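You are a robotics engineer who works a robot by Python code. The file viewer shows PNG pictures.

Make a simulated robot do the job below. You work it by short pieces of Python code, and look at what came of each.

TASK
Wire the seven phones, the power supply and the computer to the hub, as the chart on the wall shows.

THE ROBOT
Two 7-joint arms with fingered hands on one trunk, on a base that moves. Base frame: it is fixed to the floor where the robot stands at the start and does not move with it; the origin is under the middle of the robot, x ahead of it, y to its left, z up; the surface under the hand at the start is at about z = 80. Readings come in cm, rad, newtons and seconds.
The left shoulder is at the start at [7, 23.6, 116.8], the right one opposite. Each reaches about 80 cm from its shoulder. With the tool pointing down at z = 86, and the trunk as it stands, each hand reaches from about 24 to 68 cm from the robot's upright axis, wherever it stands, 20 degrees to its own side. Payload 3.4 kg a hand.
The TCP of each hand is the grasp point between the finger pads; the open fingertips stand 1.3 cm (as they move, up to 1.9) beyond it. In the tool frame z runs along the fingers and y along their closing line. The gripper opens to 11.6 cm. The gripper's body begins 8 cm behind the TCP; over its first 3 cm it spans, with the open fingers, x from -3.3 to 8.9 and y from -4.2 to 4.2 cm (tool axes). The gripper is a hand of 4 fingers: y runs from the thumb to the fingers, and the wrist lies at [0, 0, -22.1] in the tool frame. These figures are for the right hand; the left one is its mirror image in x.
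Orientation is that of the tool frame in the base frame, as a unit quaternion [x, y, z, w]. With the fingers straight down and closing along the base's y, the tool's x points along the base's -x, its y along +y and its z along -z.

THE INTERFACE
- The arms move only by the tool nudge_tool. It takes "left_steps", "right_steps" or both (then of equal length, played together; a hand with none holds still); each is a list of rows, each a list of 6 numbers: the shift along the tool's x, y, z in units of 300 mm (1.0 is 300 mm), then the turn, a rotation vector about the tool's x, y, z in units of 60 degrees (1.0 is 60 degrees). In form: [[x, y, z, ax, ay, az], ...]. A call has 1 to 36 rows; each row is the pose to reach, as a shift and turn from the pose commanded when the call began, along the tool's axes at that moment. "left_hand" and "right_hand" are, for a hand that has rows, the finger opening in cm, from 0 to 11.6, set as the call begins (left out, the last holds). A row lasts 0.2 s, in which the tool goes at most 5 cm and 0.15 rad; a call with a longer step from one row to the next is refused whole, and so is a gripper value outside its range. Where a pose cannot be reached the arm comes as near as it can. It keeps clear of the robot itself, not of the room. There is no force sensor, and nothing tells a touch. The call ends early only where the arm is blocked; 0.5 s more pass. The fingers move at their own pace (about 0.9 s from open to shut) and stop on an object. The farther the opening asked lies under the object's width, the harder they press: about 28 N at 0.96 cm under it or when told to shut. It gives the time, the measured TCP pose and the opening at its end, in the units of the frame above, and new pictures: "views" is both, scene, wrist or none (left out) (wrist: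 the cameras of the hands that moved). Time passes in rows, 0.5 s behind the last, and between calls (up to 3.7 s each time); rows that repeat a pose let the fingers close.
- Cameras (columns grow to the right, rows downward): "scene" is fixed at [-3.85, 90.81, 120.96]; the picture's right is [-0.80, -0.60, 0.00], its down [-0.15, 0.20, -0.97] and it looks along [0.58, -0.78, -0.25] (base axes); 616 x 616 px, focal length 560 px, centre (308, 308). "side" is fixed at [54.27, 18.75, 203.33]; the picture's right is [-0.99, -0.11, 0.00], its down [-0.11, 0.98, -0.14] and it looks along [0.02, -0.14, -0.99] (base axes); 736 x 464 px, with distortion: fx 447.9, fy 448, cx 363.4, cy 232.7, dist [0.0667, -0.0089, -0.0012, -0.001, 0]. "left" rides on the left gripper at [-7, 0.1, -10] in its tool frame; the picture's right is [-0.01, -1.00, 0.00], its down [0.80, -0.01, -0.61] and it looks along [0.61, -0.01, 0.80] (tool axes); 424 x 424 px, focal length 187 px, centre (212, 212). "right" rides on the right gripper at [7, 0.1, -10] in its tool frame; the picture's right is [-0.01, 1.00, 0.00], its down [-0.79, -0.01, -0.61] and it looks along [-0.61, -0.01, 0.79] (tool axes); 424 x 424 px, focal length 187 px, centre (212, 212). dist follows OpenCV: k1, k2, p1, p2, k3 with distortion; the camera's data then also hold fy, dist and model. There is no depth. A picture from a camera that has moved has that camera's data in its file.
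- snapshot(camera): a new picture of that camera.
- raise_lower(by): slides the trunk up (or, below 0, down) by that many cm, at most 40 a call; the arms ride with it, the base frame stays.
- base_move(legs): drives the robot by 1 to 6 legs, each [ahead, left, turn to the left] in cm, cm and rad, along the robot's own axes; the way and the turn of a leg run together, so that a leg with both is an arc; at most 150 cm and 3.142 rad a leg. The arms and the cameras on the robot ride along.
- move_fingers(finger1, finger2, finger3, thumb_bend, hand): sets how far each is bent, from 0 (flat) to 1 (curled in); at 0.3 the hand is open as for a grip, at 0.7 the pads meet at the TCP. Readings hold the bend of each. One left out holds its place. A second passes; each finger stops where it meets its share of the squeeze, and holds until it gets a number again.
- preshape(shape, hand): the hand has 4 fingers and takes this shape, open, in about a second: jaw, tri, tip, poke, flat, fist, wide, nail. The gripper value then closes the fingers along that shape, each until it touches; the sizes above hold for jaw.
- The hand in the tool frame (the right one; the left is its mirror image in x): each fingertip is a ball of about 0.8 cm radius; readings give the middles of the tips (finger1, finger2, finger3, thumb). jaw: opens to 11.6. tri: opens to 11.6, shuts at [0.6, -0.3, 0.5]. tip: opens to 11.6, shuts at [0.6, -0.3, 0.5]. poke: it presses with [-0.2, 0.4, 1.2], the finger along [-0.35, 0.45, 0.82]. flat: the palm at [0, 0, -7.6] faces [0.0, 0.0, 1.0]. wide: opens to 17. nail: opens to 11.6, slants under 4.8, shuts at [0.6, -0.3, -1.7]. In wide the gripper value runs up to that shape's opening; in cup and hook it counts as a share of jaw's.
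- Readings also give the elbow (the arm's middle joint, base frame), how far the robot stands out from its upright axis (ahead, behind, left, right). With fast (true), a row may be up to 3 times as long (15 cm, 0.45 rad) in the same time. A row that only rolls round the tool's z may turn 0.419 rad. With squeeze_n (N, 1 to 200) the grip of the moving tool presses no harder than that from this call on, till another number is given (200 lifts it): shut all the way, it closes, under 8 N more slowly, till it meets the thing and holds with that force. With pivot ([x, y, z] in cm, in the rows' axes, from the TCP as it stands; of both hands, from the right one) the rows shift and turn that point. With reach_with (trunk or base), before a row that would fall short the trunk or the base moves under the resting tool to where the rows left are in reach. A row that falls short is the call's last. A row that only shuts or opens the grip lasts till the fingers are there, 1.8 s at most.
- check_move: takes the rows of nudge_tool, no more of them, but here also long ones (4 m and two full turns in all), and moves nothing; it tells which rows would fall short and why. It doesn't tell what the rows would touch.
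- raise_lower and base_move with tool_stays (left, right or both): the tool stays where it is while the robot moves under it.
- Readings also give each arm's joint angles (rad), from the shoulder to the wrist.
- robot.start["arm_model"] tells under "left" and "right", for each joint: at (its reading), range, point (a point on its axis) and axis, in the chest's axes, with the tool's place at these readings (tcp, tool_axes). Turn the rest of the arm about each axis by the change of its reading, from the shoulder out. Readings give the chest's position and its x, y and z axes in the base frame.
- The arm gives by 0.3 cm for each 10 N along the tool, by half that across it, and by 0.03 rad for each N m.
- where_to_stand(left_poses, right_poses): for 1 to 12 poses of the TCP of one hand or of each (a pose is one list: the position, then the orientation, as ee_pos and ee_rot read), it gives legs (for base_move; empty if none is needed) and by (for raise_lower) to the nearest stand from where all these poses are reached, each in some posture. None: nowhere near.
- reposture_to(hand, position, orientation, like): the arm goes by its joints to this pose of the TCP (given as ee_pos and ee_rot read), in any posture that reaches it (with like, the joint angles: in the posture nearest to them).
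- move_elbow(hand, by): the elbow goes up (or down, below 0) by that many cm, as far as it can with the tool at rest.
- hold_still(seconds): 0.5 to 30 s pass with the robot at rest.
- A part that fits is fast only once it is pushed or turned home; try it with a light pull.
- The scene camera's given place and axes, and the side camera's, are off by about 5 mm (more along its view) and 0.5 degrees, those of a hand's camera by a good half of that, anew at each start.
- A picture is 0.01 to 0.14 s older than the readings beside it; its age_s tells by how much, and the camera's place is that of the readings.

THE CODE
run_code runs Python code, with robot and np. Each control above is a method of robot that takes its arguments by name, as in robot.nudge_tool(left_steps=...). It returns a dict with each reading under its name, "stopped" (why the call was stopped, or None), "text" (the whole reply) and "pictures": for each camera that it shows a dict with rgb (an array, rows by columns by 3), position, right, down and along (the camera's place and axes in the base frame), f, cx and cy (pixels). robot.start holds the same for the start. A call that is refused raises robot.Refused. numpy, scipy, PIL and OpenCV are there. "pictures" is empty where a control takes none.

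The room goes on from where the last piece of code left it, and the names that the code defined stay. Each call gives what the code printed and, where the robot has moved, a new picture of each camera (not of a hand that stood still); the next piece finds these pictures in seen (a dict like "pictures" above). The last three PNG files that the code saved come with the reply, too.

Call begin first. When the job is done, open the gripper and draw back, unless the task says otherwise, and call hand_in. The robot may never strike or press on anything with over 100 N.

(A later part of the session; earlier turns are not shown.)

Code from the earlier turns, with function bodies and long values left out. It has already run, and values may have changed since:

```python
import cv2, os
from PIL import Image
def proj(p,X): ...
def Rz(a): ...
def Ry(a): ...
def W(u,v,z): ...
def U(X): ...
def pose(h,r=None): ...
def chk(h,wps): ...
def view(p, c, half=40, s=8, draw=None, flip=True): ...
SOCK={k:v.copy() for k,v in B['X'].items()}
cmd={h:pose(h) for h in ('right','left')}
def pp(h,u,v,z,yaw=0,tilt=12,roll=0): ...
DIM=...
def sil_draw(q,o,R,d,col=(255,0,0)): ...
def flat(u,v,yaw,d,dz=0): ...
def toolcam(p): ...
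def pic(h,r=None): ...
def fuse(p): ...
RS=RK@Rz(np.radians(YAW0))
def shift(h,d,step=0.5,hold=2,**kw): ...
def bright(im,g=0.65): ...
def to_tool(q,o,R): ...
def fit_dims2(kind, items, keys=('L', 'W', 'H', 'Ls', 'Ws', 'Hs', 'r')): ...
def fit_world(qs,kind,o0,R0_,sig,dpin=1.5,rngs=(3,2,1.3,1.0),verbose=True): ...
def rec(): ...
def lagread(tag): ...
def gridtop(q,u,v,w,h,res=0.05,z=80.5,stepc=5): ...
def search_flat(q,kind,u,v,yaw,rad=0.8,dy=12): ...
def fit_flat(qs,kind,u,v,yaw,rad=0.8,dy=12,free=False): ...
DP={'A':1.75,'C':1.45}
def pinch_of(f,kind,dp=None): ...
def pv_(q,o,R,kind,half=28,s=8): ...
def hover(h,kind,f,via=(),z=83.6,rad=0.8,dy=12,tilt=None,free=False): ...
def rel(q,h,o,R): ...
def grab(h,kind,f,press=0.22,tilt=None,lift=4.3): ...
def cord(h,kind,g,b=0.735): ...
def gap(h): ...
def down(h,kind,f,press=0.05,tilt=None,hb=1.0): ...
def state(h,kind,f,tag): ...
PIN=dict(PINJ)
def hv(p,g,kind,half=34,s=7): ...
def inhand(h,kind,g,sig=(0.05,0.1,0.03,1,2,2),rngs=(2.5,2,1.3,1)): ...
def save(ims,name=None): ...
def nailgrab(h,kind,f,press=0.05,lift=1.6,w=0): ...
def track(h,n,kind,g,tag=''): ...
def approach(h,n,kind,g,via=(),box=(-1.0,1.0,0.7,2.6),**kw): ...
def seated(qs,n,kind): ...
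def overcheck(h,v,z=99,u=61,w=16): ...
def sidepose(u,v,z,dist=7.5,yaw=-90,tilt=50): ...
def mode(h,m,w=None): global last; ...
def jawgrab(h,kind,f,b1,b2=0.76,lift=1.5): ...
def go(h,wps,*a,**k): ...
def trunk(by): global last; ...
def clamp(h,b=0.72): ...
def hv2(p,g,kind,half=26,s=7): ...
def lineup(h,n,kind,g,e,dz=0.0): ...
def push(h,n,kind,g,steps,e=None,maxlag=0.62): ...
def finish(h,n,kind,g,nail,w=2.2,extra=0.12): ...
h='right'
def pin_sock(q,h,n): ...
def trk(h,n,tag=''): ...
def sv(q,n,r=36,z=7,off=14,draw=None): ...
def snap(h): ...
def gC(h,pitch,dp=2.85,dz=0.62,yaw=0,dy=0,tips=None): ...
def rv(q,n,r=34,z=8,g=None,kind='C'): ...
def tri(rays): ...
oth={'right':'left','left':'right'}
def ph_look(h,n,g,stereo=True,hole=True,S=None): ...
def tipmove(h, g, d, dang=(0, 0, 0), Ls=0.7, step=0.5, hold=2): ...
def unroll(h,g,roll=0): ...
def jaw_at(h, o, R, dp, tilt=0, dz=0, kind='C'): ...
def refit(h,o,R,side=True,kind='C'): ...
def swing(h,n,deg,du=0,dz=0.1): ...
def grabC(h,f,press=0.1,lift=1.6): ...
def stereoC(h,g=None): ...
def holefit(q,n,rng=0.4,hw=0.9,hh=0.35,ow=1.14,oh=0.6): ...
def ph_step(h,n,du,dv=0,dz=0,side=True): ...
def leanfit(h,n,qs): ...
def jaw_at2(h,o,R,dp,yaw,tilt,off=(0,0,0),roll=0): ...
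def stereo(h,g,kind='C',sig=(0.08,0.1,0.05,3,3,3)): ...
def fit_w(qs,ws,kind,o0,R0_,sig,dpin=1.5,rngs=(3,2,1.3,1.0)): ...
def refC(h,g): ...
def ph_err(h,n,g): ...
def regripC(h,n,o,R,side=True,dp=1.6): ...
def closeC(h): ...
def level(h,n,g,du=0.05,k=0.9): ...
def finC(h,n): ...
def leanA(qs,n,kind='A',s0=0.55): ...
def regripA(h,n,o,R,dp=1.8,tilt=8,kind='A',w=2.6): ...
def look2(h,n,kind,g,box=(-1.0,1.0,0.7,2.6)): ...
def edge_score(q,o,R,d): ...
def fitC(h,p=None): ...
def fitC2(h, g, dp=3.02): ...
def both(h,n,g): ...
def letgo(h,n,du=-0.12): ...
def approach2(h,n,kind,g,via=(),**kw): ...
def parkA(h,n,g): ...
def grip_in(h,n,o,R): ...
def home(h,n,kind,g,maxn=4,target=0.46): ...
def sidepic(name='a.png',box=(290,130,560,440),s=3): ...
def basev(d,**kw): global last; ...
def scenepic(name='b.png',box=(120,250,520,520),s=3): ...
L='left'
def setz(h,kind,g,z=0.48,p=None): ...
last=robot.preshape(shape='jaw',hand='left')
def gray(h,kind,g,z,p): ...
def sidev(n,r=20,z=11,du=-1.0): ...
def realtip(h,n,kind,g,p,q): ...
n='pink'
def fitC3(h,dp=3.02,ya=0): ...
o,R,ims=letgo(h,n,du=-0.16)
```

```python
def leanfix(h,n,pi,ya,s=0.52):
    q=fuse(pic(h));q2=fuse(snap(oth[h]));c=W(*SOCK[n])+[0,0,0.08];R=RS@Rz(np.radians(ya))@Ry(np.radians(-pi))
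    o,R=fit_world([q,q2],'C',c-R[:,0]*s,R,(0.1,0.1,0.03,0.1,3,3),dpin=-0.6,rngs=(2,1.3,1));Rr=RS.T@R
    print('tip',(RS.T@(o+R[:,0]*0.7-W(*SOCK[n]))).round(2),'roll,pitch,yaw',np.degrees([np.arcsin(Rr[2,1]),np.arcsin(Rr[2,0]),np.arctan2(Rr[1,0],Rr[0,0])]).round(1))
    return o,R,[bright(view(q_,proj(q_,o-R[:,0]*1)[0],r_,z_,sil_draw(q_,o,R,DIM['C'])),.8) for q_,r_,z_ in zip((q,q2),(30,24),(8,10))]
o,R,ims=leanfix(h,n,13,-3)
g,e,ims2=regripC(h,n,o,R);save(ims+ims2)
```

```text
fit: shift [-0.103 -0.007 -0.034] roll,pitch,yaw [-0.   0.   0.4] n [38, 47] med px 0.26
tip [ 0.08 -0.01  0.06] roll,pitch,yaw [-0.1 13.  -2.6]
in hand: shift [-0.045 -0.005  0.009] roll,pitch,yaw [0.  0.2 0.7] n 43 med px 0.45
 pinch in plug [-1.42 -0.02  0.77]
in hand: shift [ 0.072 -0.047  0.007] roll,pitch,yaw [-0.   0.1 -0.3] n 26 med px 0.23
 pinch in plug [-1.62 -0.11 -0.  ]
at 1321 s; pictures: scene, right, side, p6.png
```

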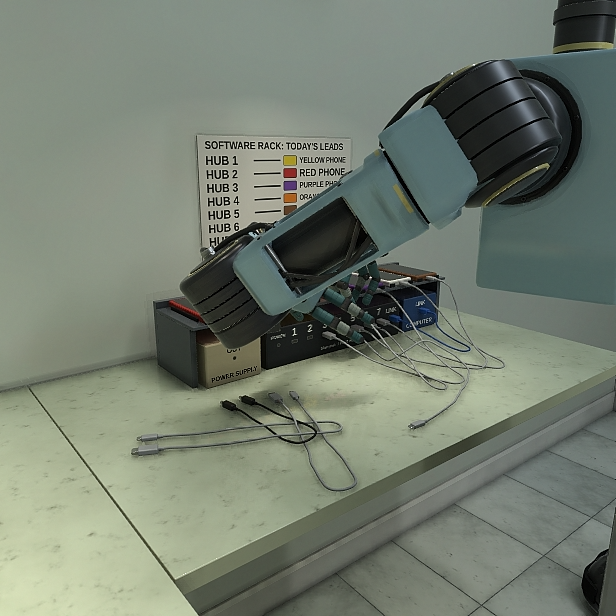

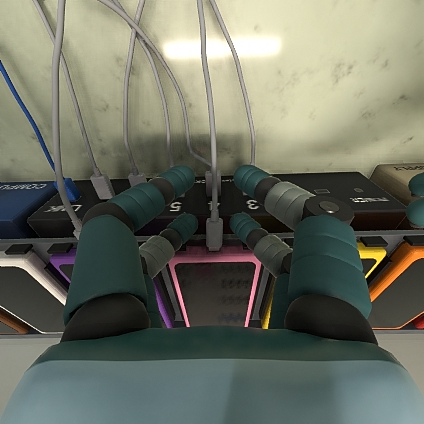

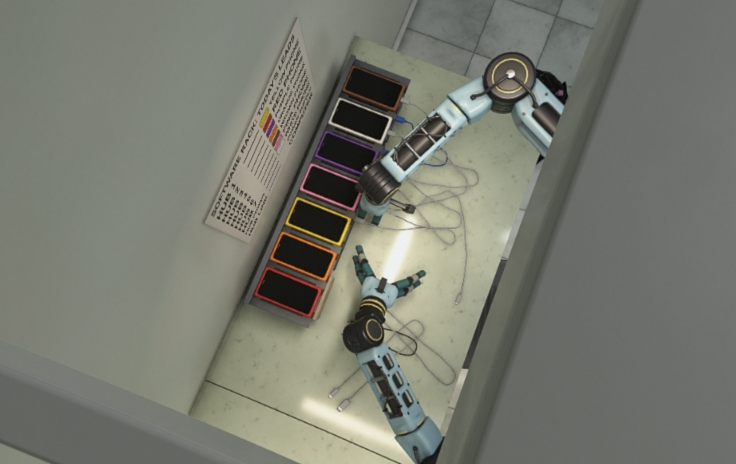

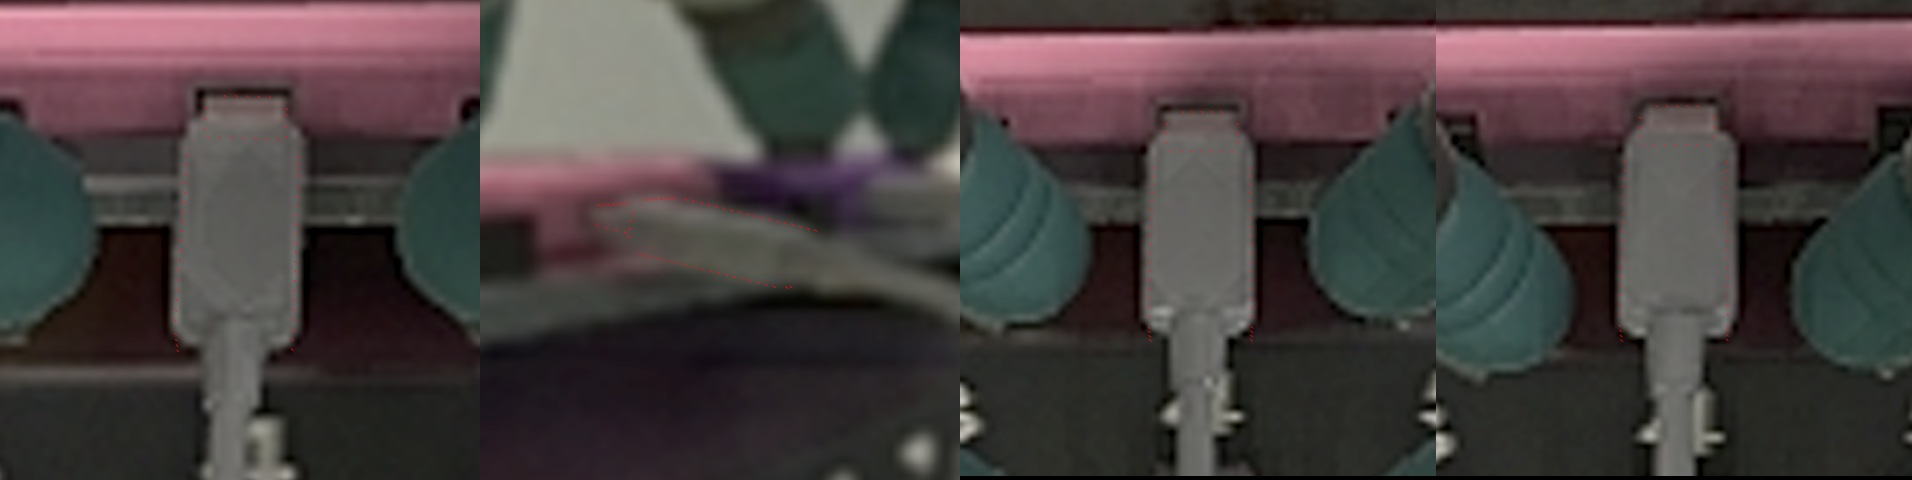

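```python
closeC(h);ims=[ph_step(h,n,0,0,0)]
level(h,n,g);ims.append(ph_step(h,n,0,0,0))
ims.append(ph_step(h,n,0.15,0,0));save(ims)
```

```text
gaps 0.47 -0.64
pinch [-2.19 -0.04 -0.42] cmd [-2.25  0.11 -0.4 ] lag [-0.06  0.14  0.03] gap 0.47
 levelling [12.6 -2. ]
pinch [-2.16 -0.01  0.02] cmd [-2.24  0.04  0.03] lag [-0.08  0.04  0.02] gap 0.47
pinch [-2.13 -0.    0.03] cmd [-2.09  0.04  0.03] lag [ 0.04  0.04 -0.01] gap 0.47
at 1328 s; pictures: scene, right, side, p0.png
```

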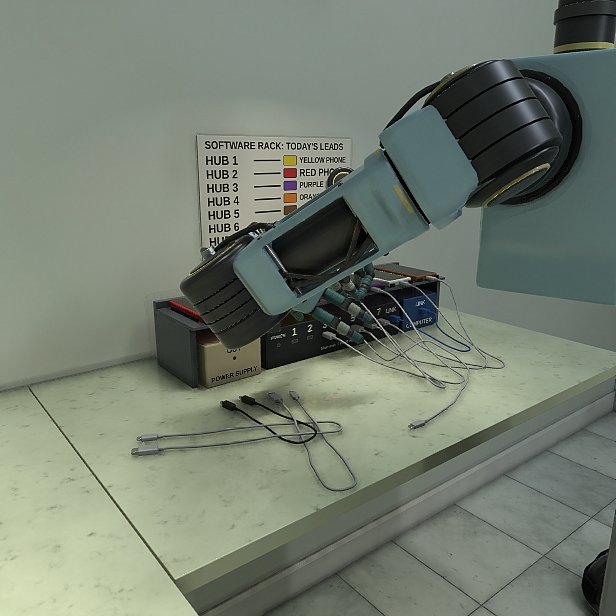

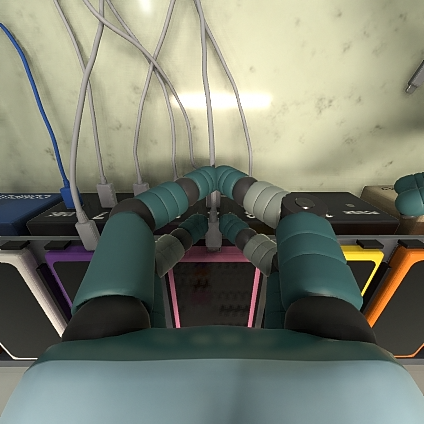

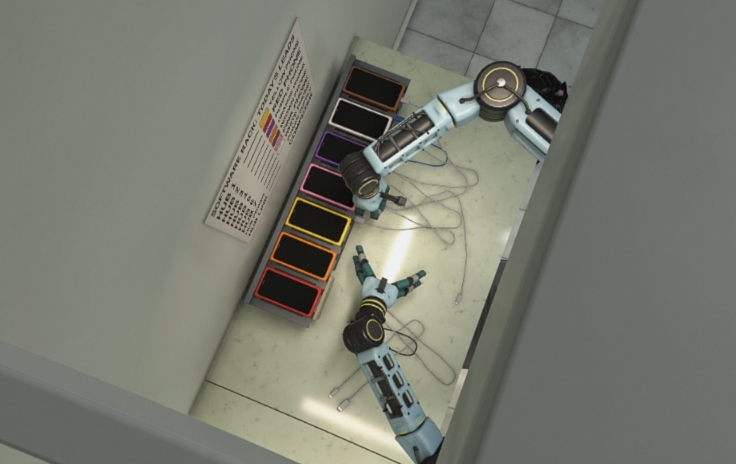

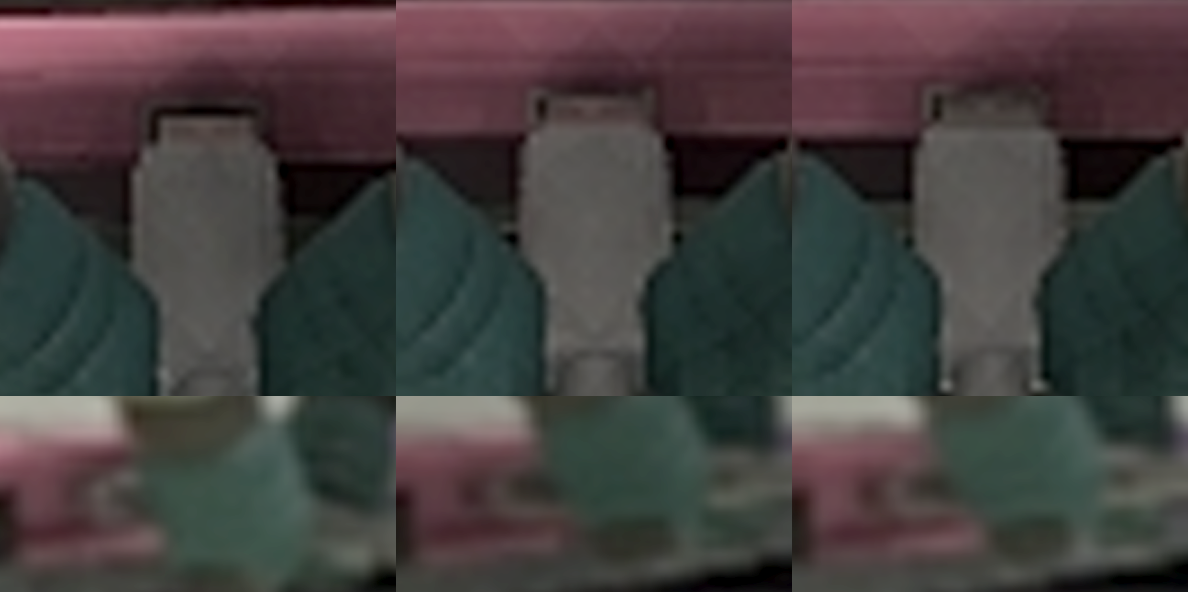

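```python
ims=[ph_step(h,n,0.16,0,0,False) for k in range(4)];save(ims)
```

```text
pinch [-2.14 -0.01  0.03] cmd [-1.93  0.04  0.03] lag [ 0.2   0.05 -0.  ] gap 0.47
pinch [-2.09 -0.07  0.08] cmd [-1.77  0.04  0.03] lag [ 0.32  0.11 -0.06] gap 0.47
pinch [-1.99 -0.   -0.04] cmd [-1.61  0.04  0.03] lag [0.37 0.04 0.07] gap 0.47
pinch [-1.74 -0.02  0.  ] cmd [-1.45  0.04  0.03] lag [0.28 0.06 0.02] gap 0.47
at 1331 s; pictures: scene, right, side, p1.png
```

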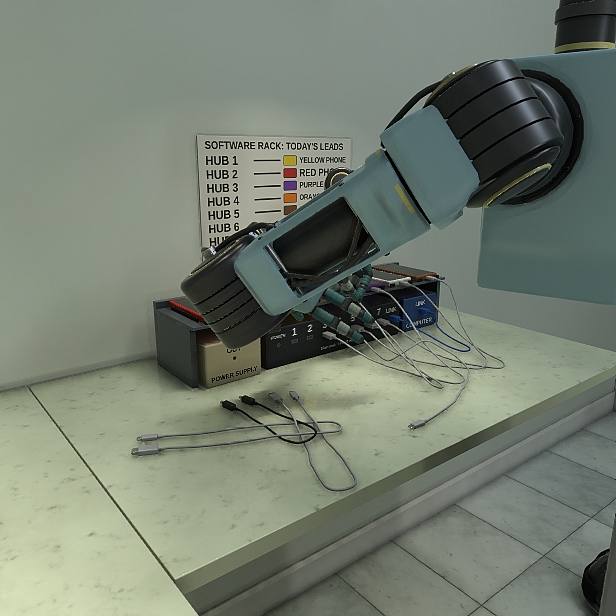

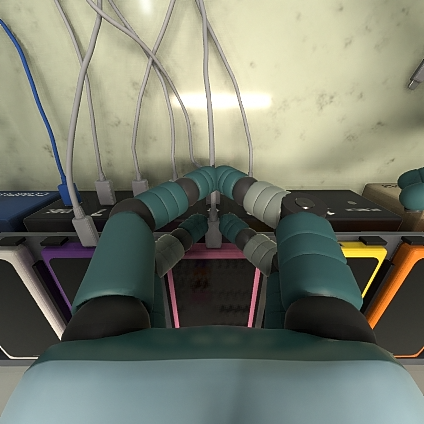

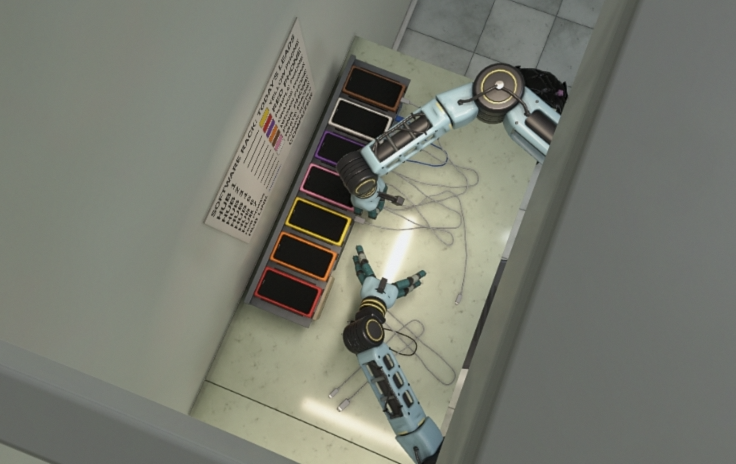

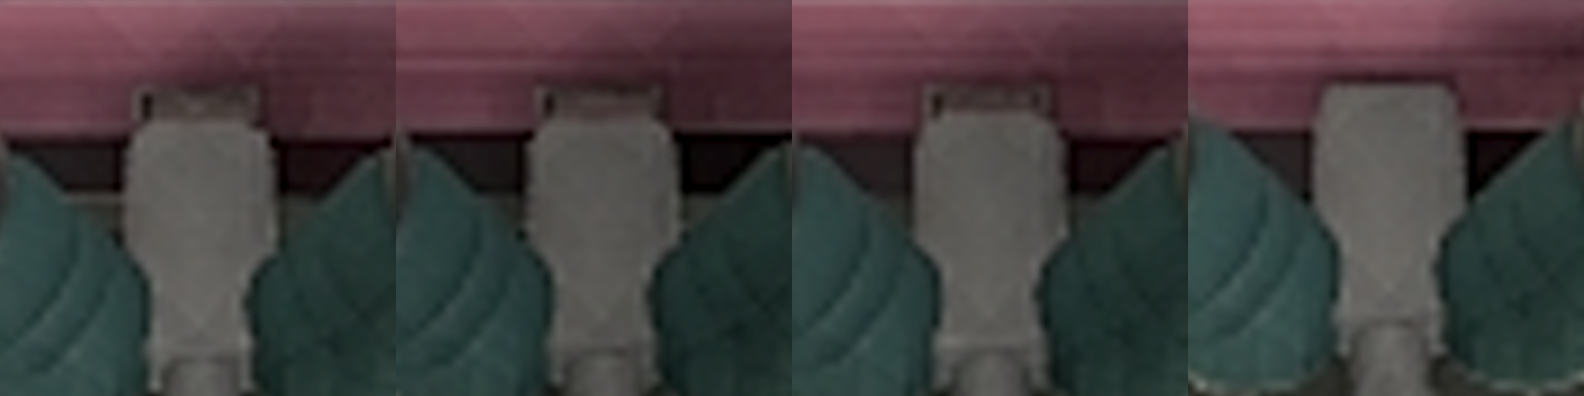

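```python
ims=[ph_step(h,n,0.14,0,0,False) for k in range(3)];save(ims)
```

```text
pinch [-1.71 -0.01  0.01] cmd [-1.31  0.04  0.03] lag [0.39 0.05 0.01] gap 0.47
pinch [-1.61 -0.02 -0.1 ] cmd [-1.17  0.04  0.03] lag [0.43 0.06 0.12] gap 0.47
pinch [-1.56 -0.03 -0.11] cmd [-1.03  0.04  0.03] lag [0.53 0.07 0.13] gap 0.47
at 1332 s; pictures: scene, side, p2.png
```

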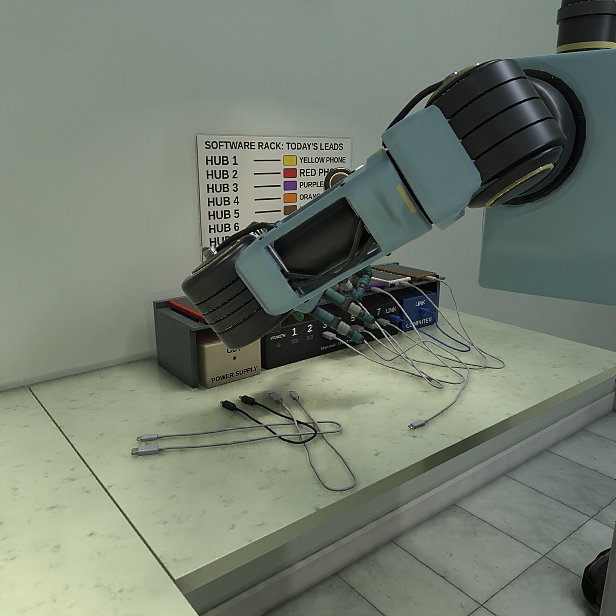

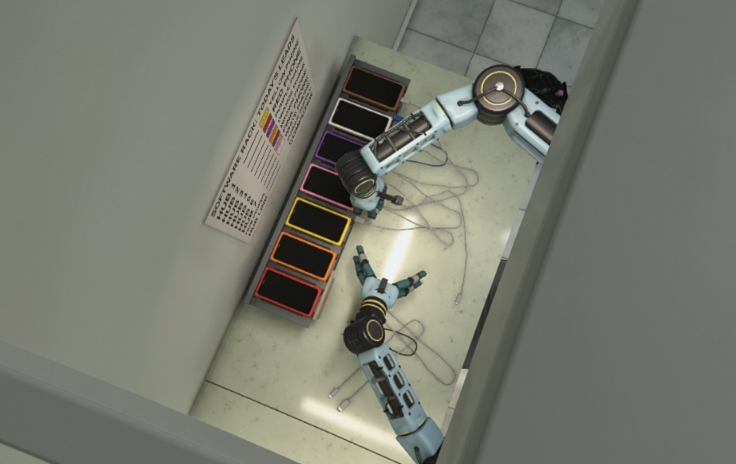

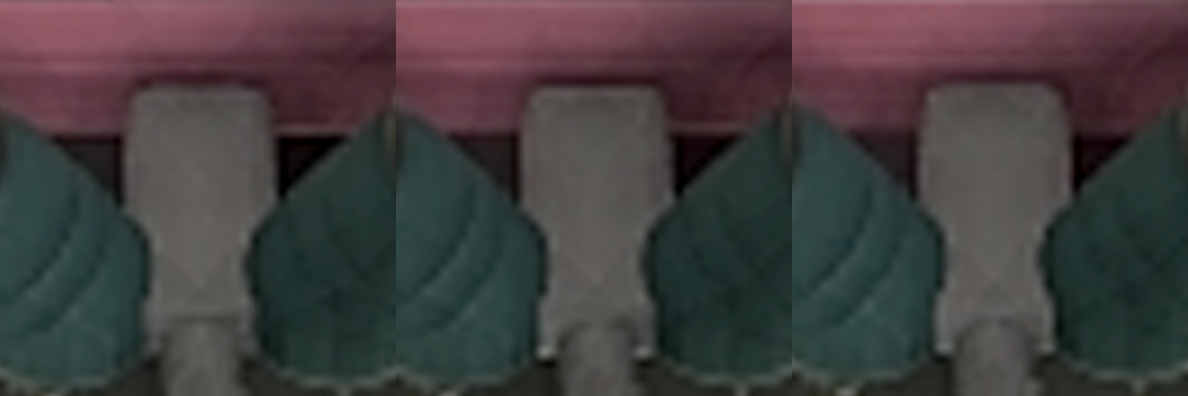

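```python
ims=finC(h,n);ims.append(sidev(n,16,12,-1.2));save(ims)
```

```text
pinch [-1.69  0.02  0.02] cmd [-1.76  0.04  0.03] lag [-0.07  0.01  0.01] gap 0.47
pinch [-1.54  0.02  0.09] cmd [-1.56  0.04  0.03] lag [-0.01  0.02 -0.06] gap 2.79
pinch [-2.   -0.1   2.81] cmd [-2.06  0.04  2.83] lag [-0.06  0.14  0.03] gap 2.79
at 1338 s; pictures: scene, right, side, p3.png
```

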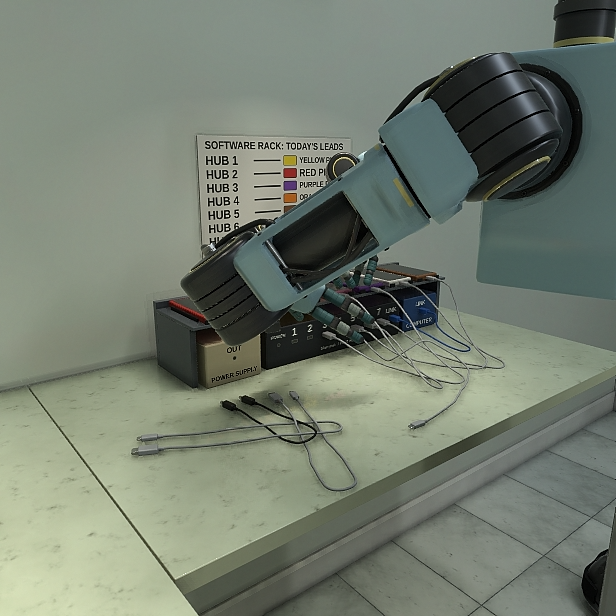

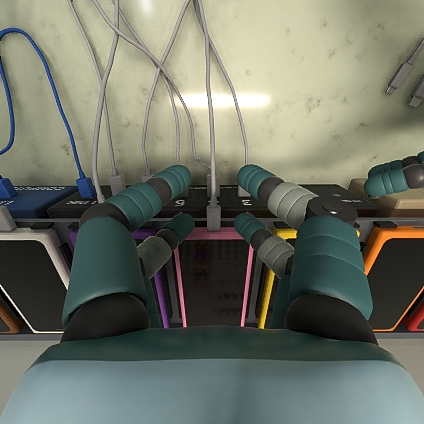

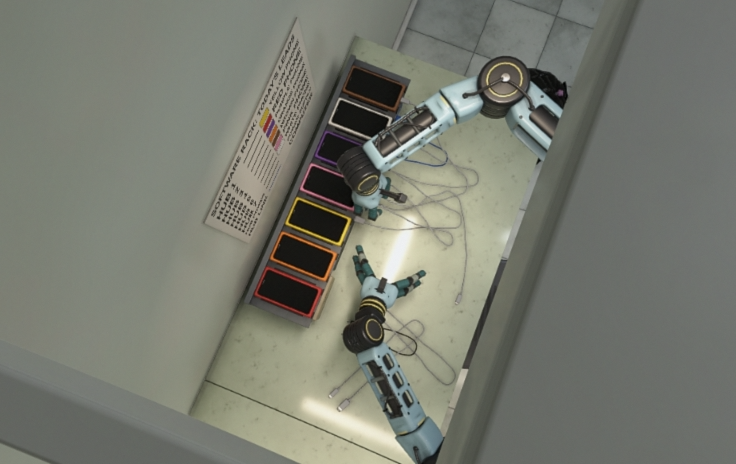

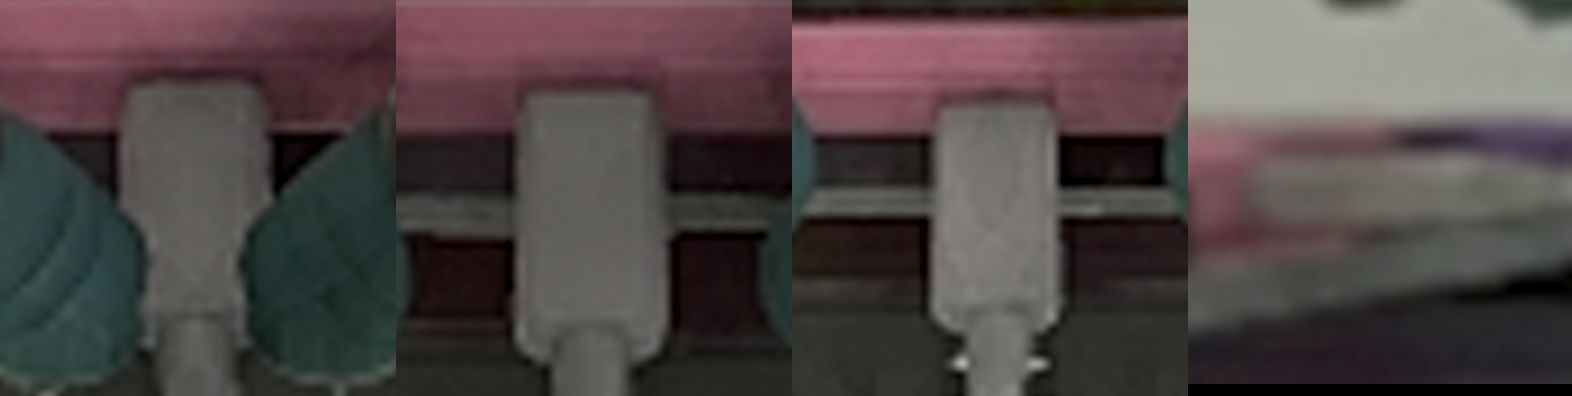

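```python
cmd[L]=pose(L)
go(h,[pp(h,53,10,100,0,0),pp(h,46,8,103,0,0)],step=2)
wps=[sidepose(43,16,99,15),pp(L,40,44,100,-50,25),pp(L,42,45,94,0,0)];print(chk(L,wps))
go(L,wps,astep=0.14,step=2.5)
q=fuse(pic(L));Image.fromarray(bright(gridtop(q,36,45,44,40,0.04),.85)).save('a.png');print(last['chest position'])
```

```text
right pinch [ 46.084   7.948 102.991] err [ 0.081 -0.056 -0.02 ] deg [ 0.16 -0.32  0.09]
every row is in reach
left fingertips at the last pose, as now bent (base frame): [[46.6, 25.3, 94.6], [50.3, 24.2, 94.7], [54.7, 40.1, 94.6], [51.0, 41.1, 94.6]]
left pinch [41.887 45.094 93.963] err [-0.111  0.085 -0.03 ] deg [-0.14  0.21  0.31]
[6.08, 19.37, 123.3]
at 1344 s; pictures: scene, right, left, side, a.png
```

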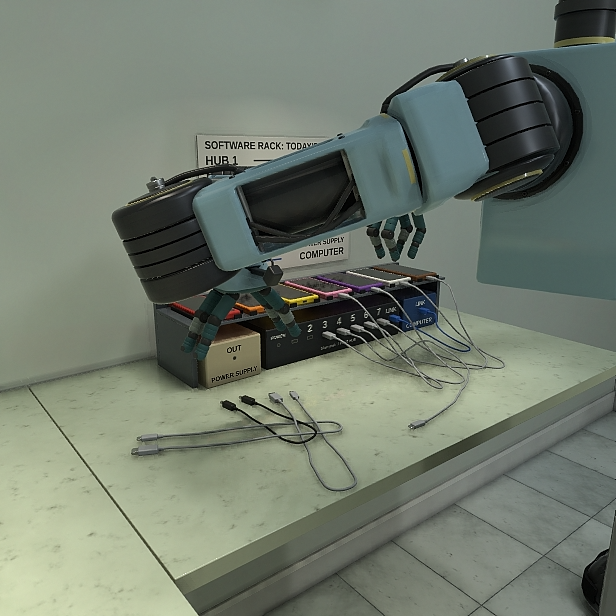

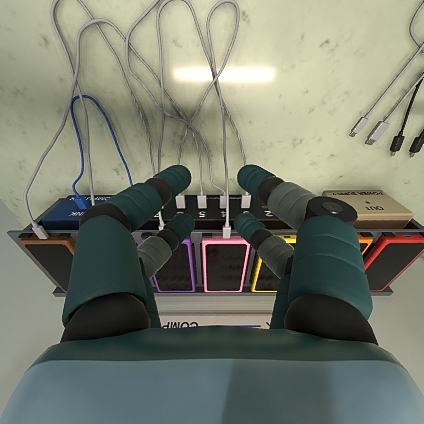

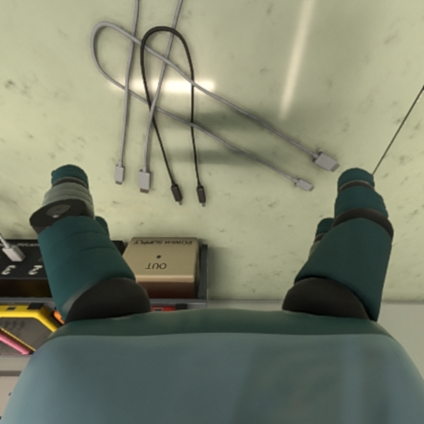

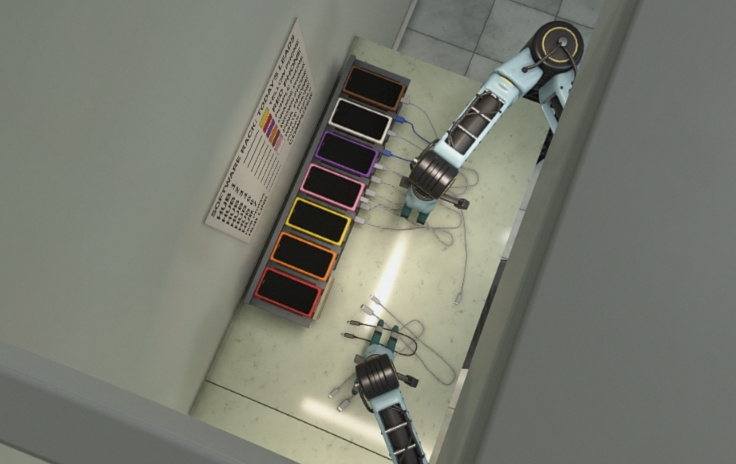

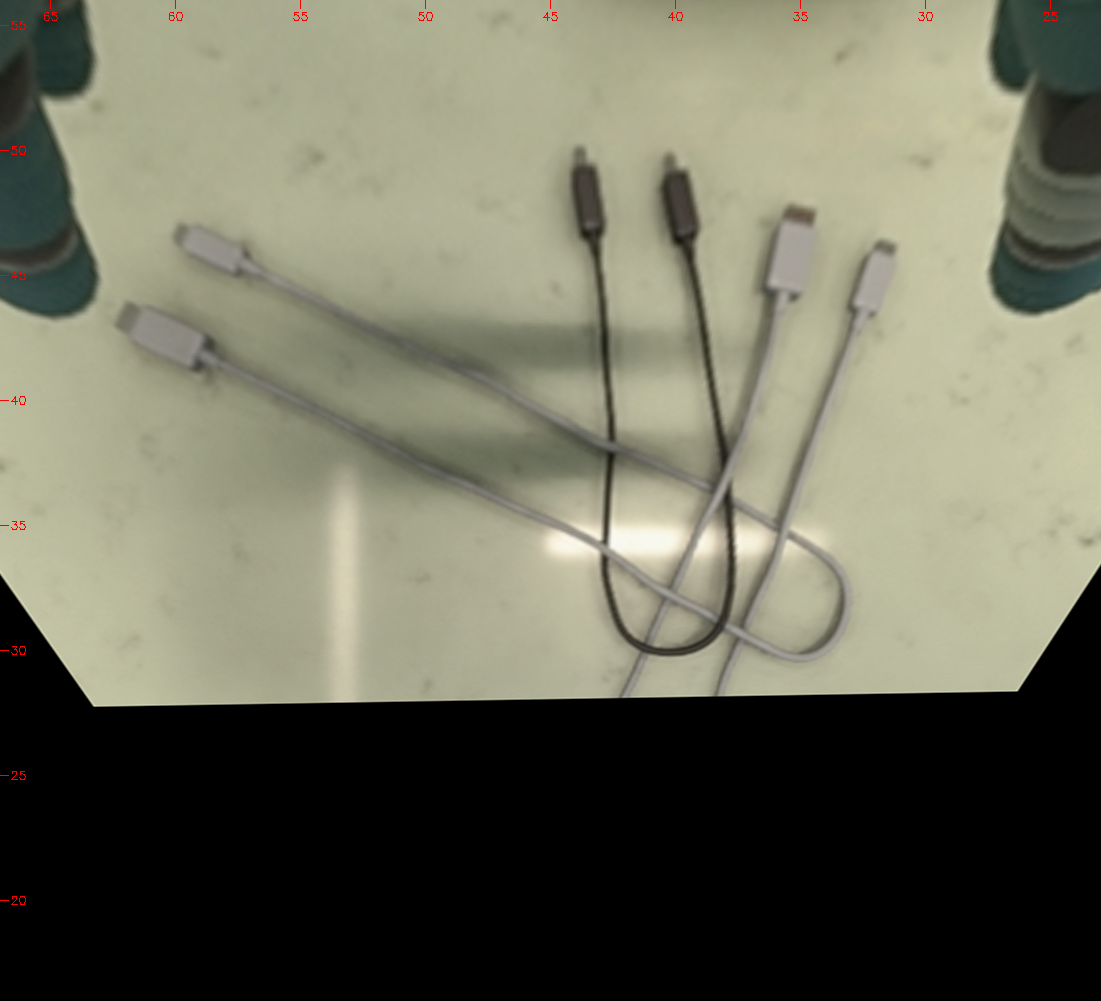

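```python
go(L,[pp(L,38,50,102,0,0),pp(L,32,56,106,0,0)],step=2.5)
mode(L,'nail',1.6)
basev(11)
mode(h,'nail',2.6)
DP['A']=1.8
f=np.array([47.0,35.1,-10.0])
via=[pp(h,45,30,97,-10,0)]
print(chk(h,via+[pp(h,*pinch_of(f,'A'),80.7,f[2],0),pp(h,44,42,85,10,0),pp(h,48.4,48.3,80.7,25,0)]))
f=hover(h,'A',f,via=via,z=83.5,tilt=0,rad=0.6,dy=9)
```

```text
left pinch [ 31.92   55.762 105.853] err [-0.078 -0.243 -0.14 ] deg [-0.26  0.2   0.2 ]
base [  0.53  31.23 123.01] None
every row is in reach
right fingertips at the last pose, as now bent (base frame): [[55.5, 34.9, 80.7], [59.3, 35.5, 80.7], [59.9, 31.4, 80.7], [56.2, 30.7, 80.7]]
right pinch [45.218 35.686 83.571] err [-0.011  0.26   0.07 ] deg [-0.11 -0.01  0.31]
plug [ 46.74  35.25 -14.9 ] moved [-0.26  0.15 -4.9 ]
at 1360 s; pictures: scene, right, left, side, p4.png
```

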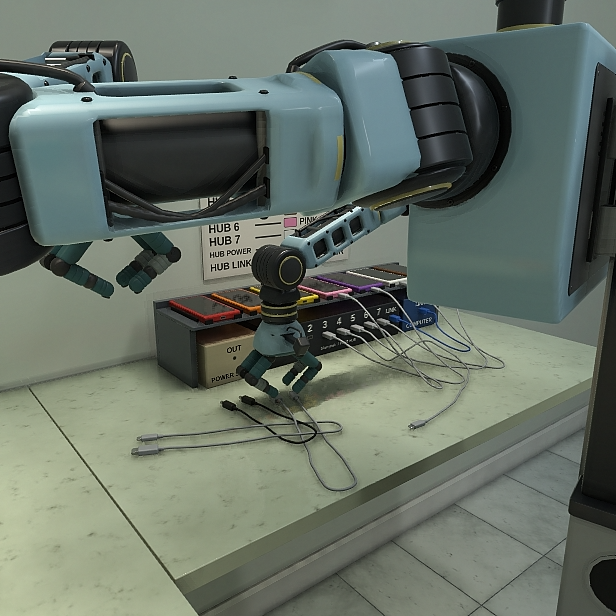

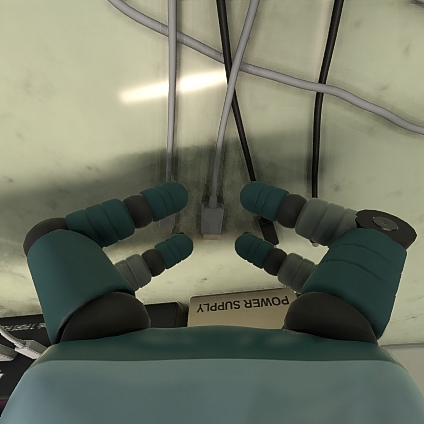

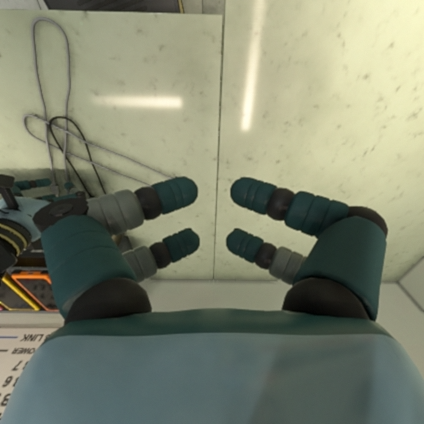

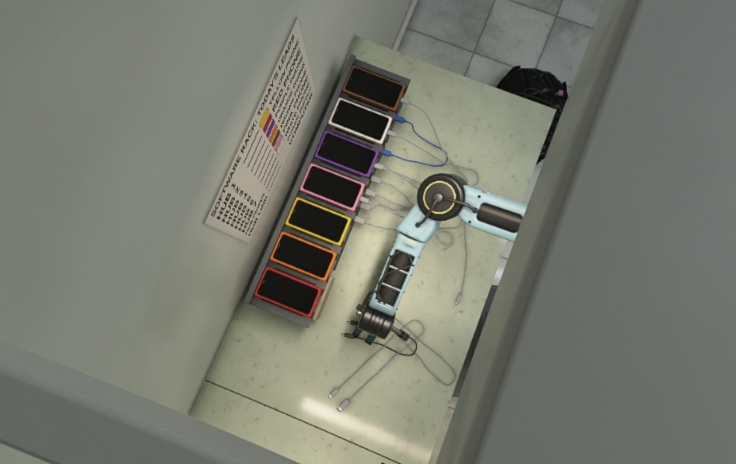

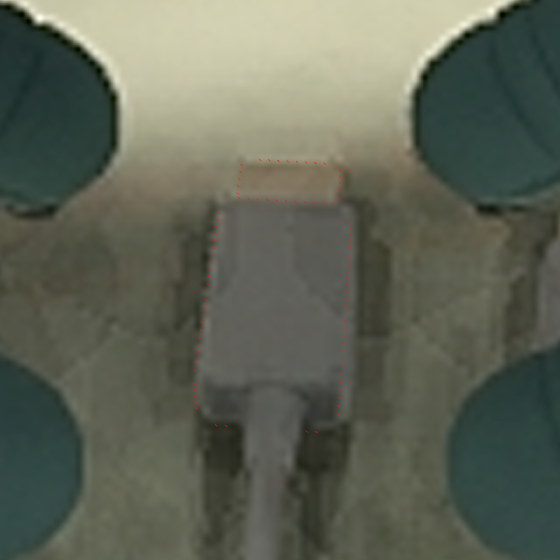

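```python
q=fuse(pic(h));im=gridtop(q,42,37,16,14,0.016,z=80.3,stepc=2)
ny,nx=im.shape[:2]
def px_(u,v): return int(round((nx-1)/2-(v-37)/0.016)),int(round((ny-1)/2-(u-42)/0.016))
a=np.radians(-13.5);ax=np.array([np.cos(a),np.sin(a)]);ay=np.array([-np.sin(a),np.cos(a)]);pc=f[:2]-ax*1.8
for b_ in (0,3.8):
    for s_ in (-1,1): cv2.circle(im,px_(*(pc-ax*b_+ay*s_*2.0)),int(0.8/0.016),(0,255,0),1)
Image.fromarray(bright(im,.8)).save('a.png')
```

```text
at 1360 s; pictures: a.png
```

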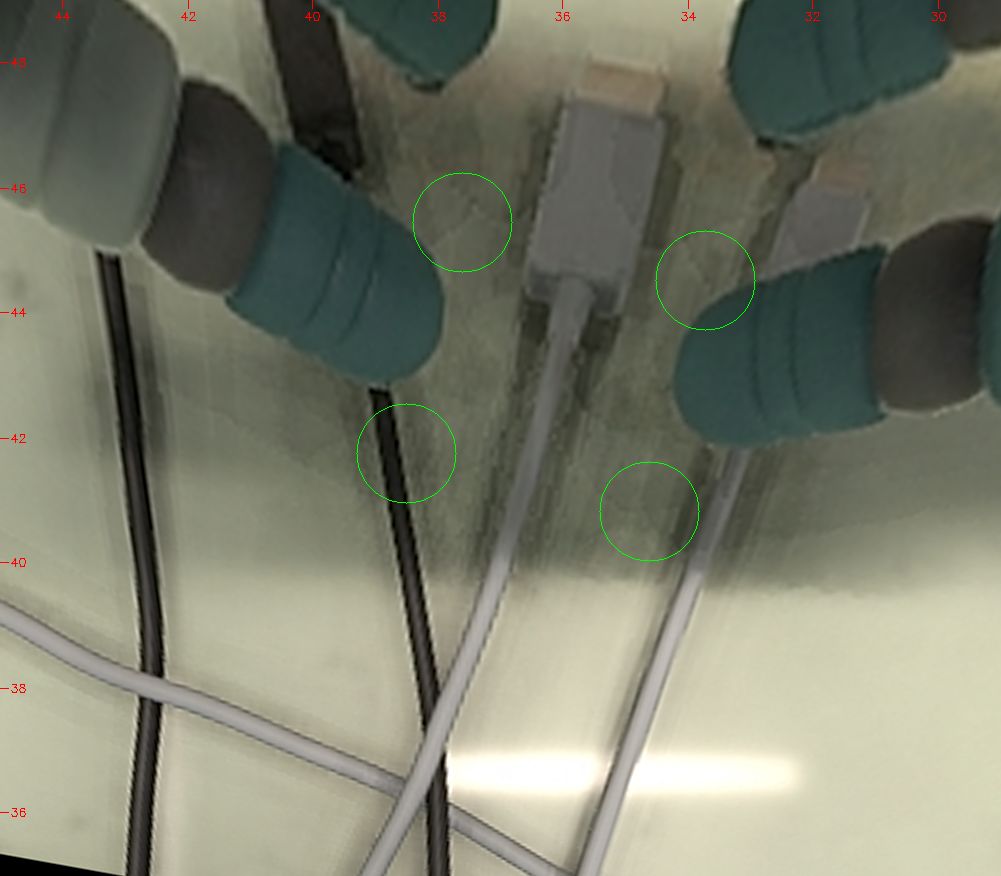

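```python
DP['A']=-0.5;f[2]=-13.5
shift(h,[0,0,0],w=1.9,hold=5)
go(h,pp(h,*pinch_of(f,'A'),83,f[2],0),step=0.8)
f3,im=down(h,'A',f,press=0.1,tilt=0,hb=0.8);print(f3)
q1=fuse(pic(h));g0=to_tool(q1,*flat(*f3,DIM['A']))
shift(h,[0,0,0],w=0,squeeze_n=5,hold=6);p2=pic(h);t=p2['tips'];print('gaps',round(t[1,1]-t[2,1]-1.6,2),round(t[0,1]-t[3,1]-1.6,2))
shift(h,[0,0,2.0],step=0.7);p3=pic(h)
save([bright(view(p_,(212,215),50,6,sil_draw(toolcam(p_),*g0,DIM['A'])),.75) for p_ in (q1,p2,p3)])
```

```text
right pinch [47.095 35.174 82.94 ] err [-0.126  0.043 -0.06 ] deg [ 0.    0.   -0.08]
pinch in plug frame [0.47 0.07 1.27] yaw -14.2
down [0.54 0.03 0.4 ] read-cmd z 0.12
[ 46.811  35.213 -12.831]
gaps 0.89 0.84
at 1368 s; pictures: scene, right, side, p5.png
```

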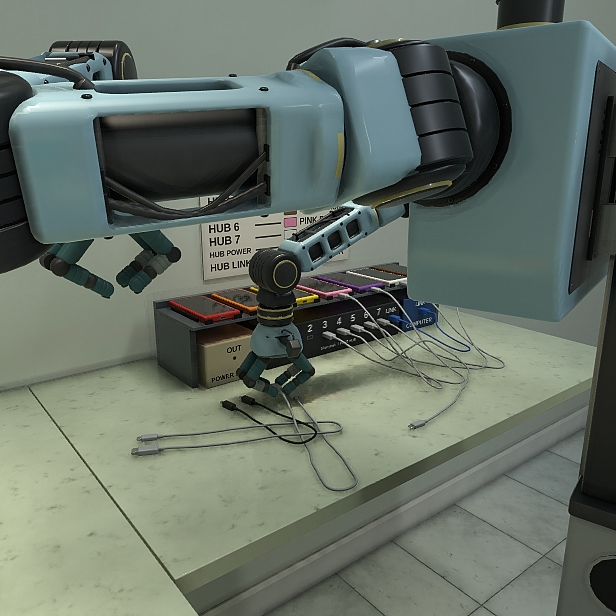

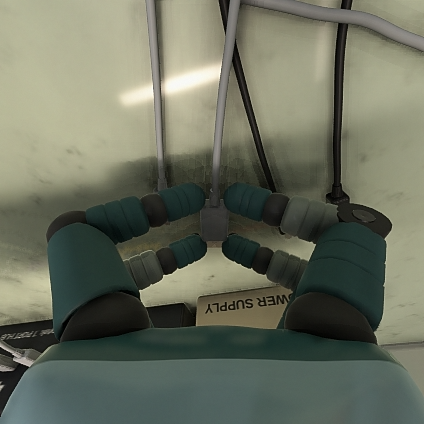

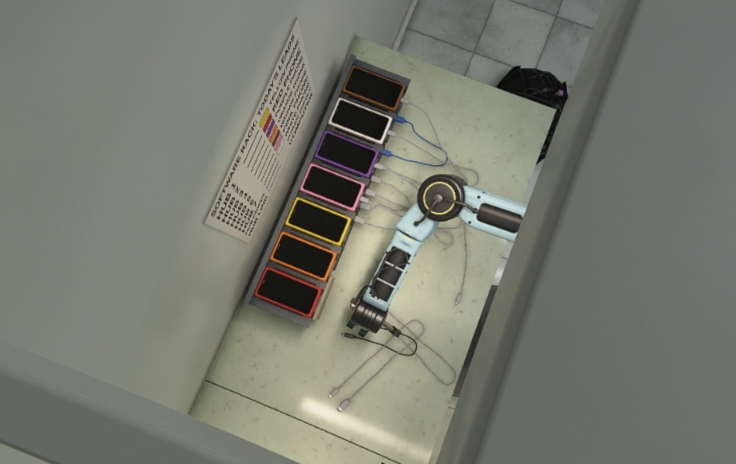

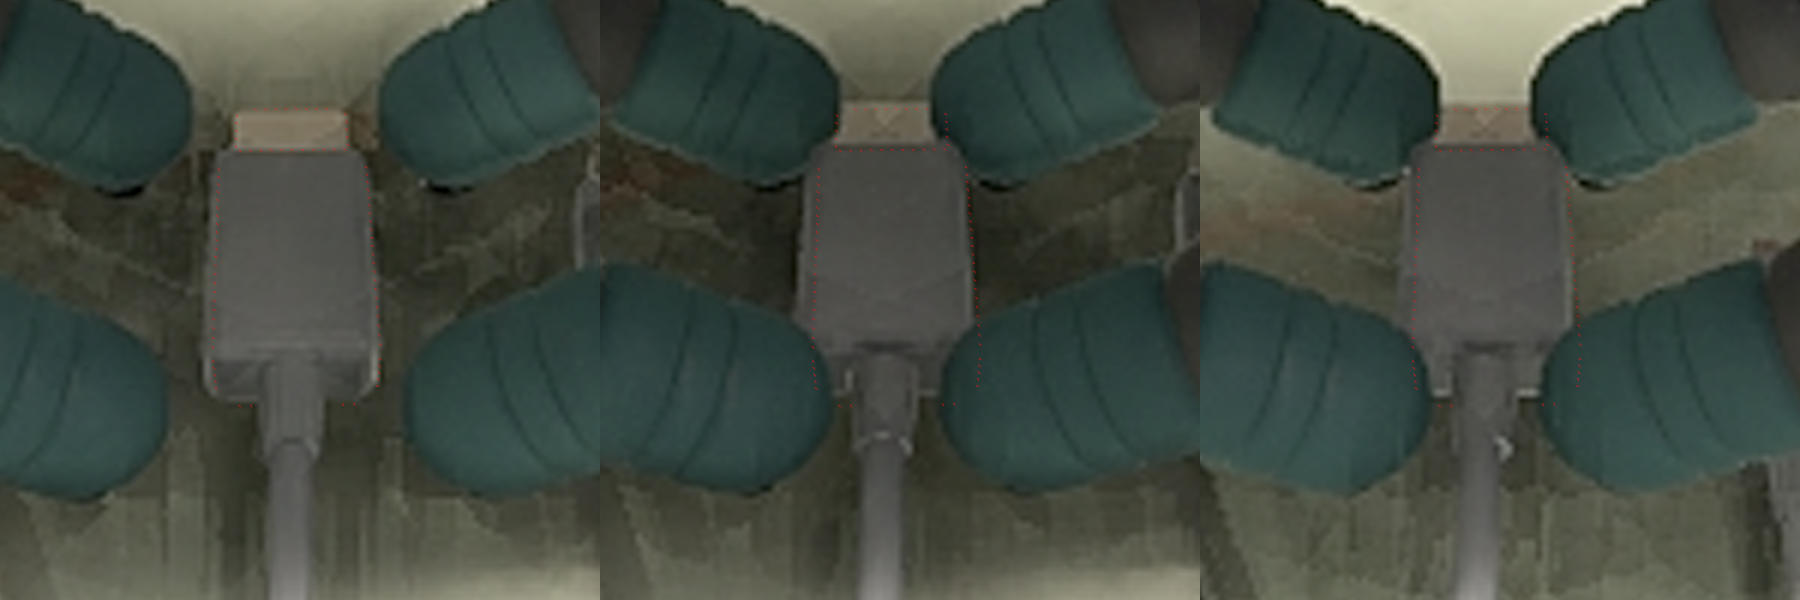

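```python
zt=U(cmd[h][0]+cmd[h][1]@PIN[h])[2]-2.0;print(zt)
wps=[pp(h,47.5,37,84,-8,0),pp(h,48.3,42,84.2,5,0),pp(h,49.5,47,84,20,0),pp(h,50.5,50,82,27,0)]
print(chk(h,wps));go(h,wps,step=0.6,astep=0.06)
p=pic(h);save([bright(view(p,(212,180),130,3),.75)])
```

```text
80.80046386485039
every row is in reach
right fingertips at the last pose, as now bent (base frame): [[58.3, 35.0, 82.1], [62.0, 35.7, 82.1], [62.5, 33.4, 82.1], [58.7, 32.6, 82.1]]
right pinch [50.643 49.919 81.88 ] err [ 0.145 -0.086 -0.12 ] deg [-0.11 -0.04  0.08]
at 1375 s; pictures: scene, right, side, p6.png
```

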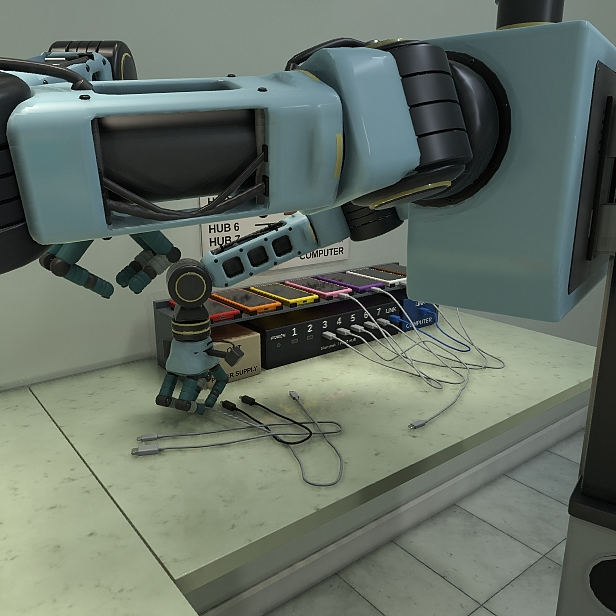

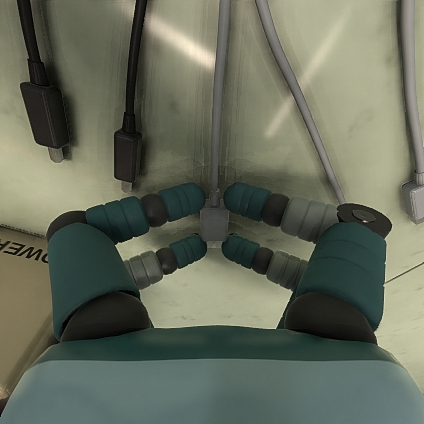

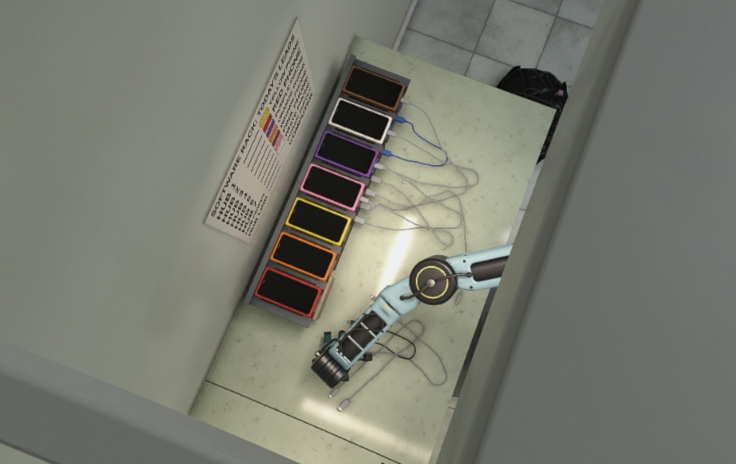

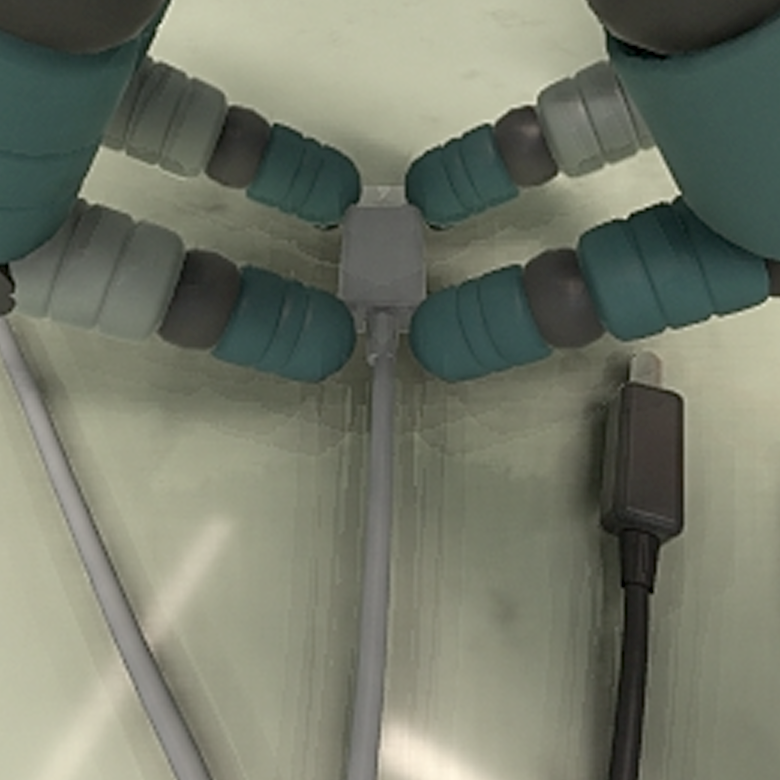

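```python
views=[fuse(p)]
go(h,pp(h,50.5,50,zt+0.05,27,0),step=0.4,quiet=True)
shift(h,[0,0,0],w=2.0,hold=5);shift(h,[0,0,2.5],step=0.8)
views.append(fuse(pic(h)))
go(h,[pp(h,50,46,85,15,0),pp(h,51.5,41.8,83.5,10,0)],step=1.2);views.append(fuse(pic(h)))
go(h,[pp(h,47,41.5,84.5,5,0)],step=1.2);views.append(fuse(pic(h)))
save([bright(gridtop(q_,46.5,41.5,9,9,0.02,z=80.6,stepc=2),.6) for q_ in views])
scenepic(box=(120,360,460,510),s=4)
```

```text
right pinch [51.293 41.787 83.52 ] err [-0.207 -0.012  0.02 ] deg [-0.11 -0.03 -0.13]
right pinch [46.947 41.512 84.536] err [-0.057  0.014  0.04 ] deg [0.09 0.13 0.05]
at 1383 s; pictures: scene, right, side, p0.png, b.png
```

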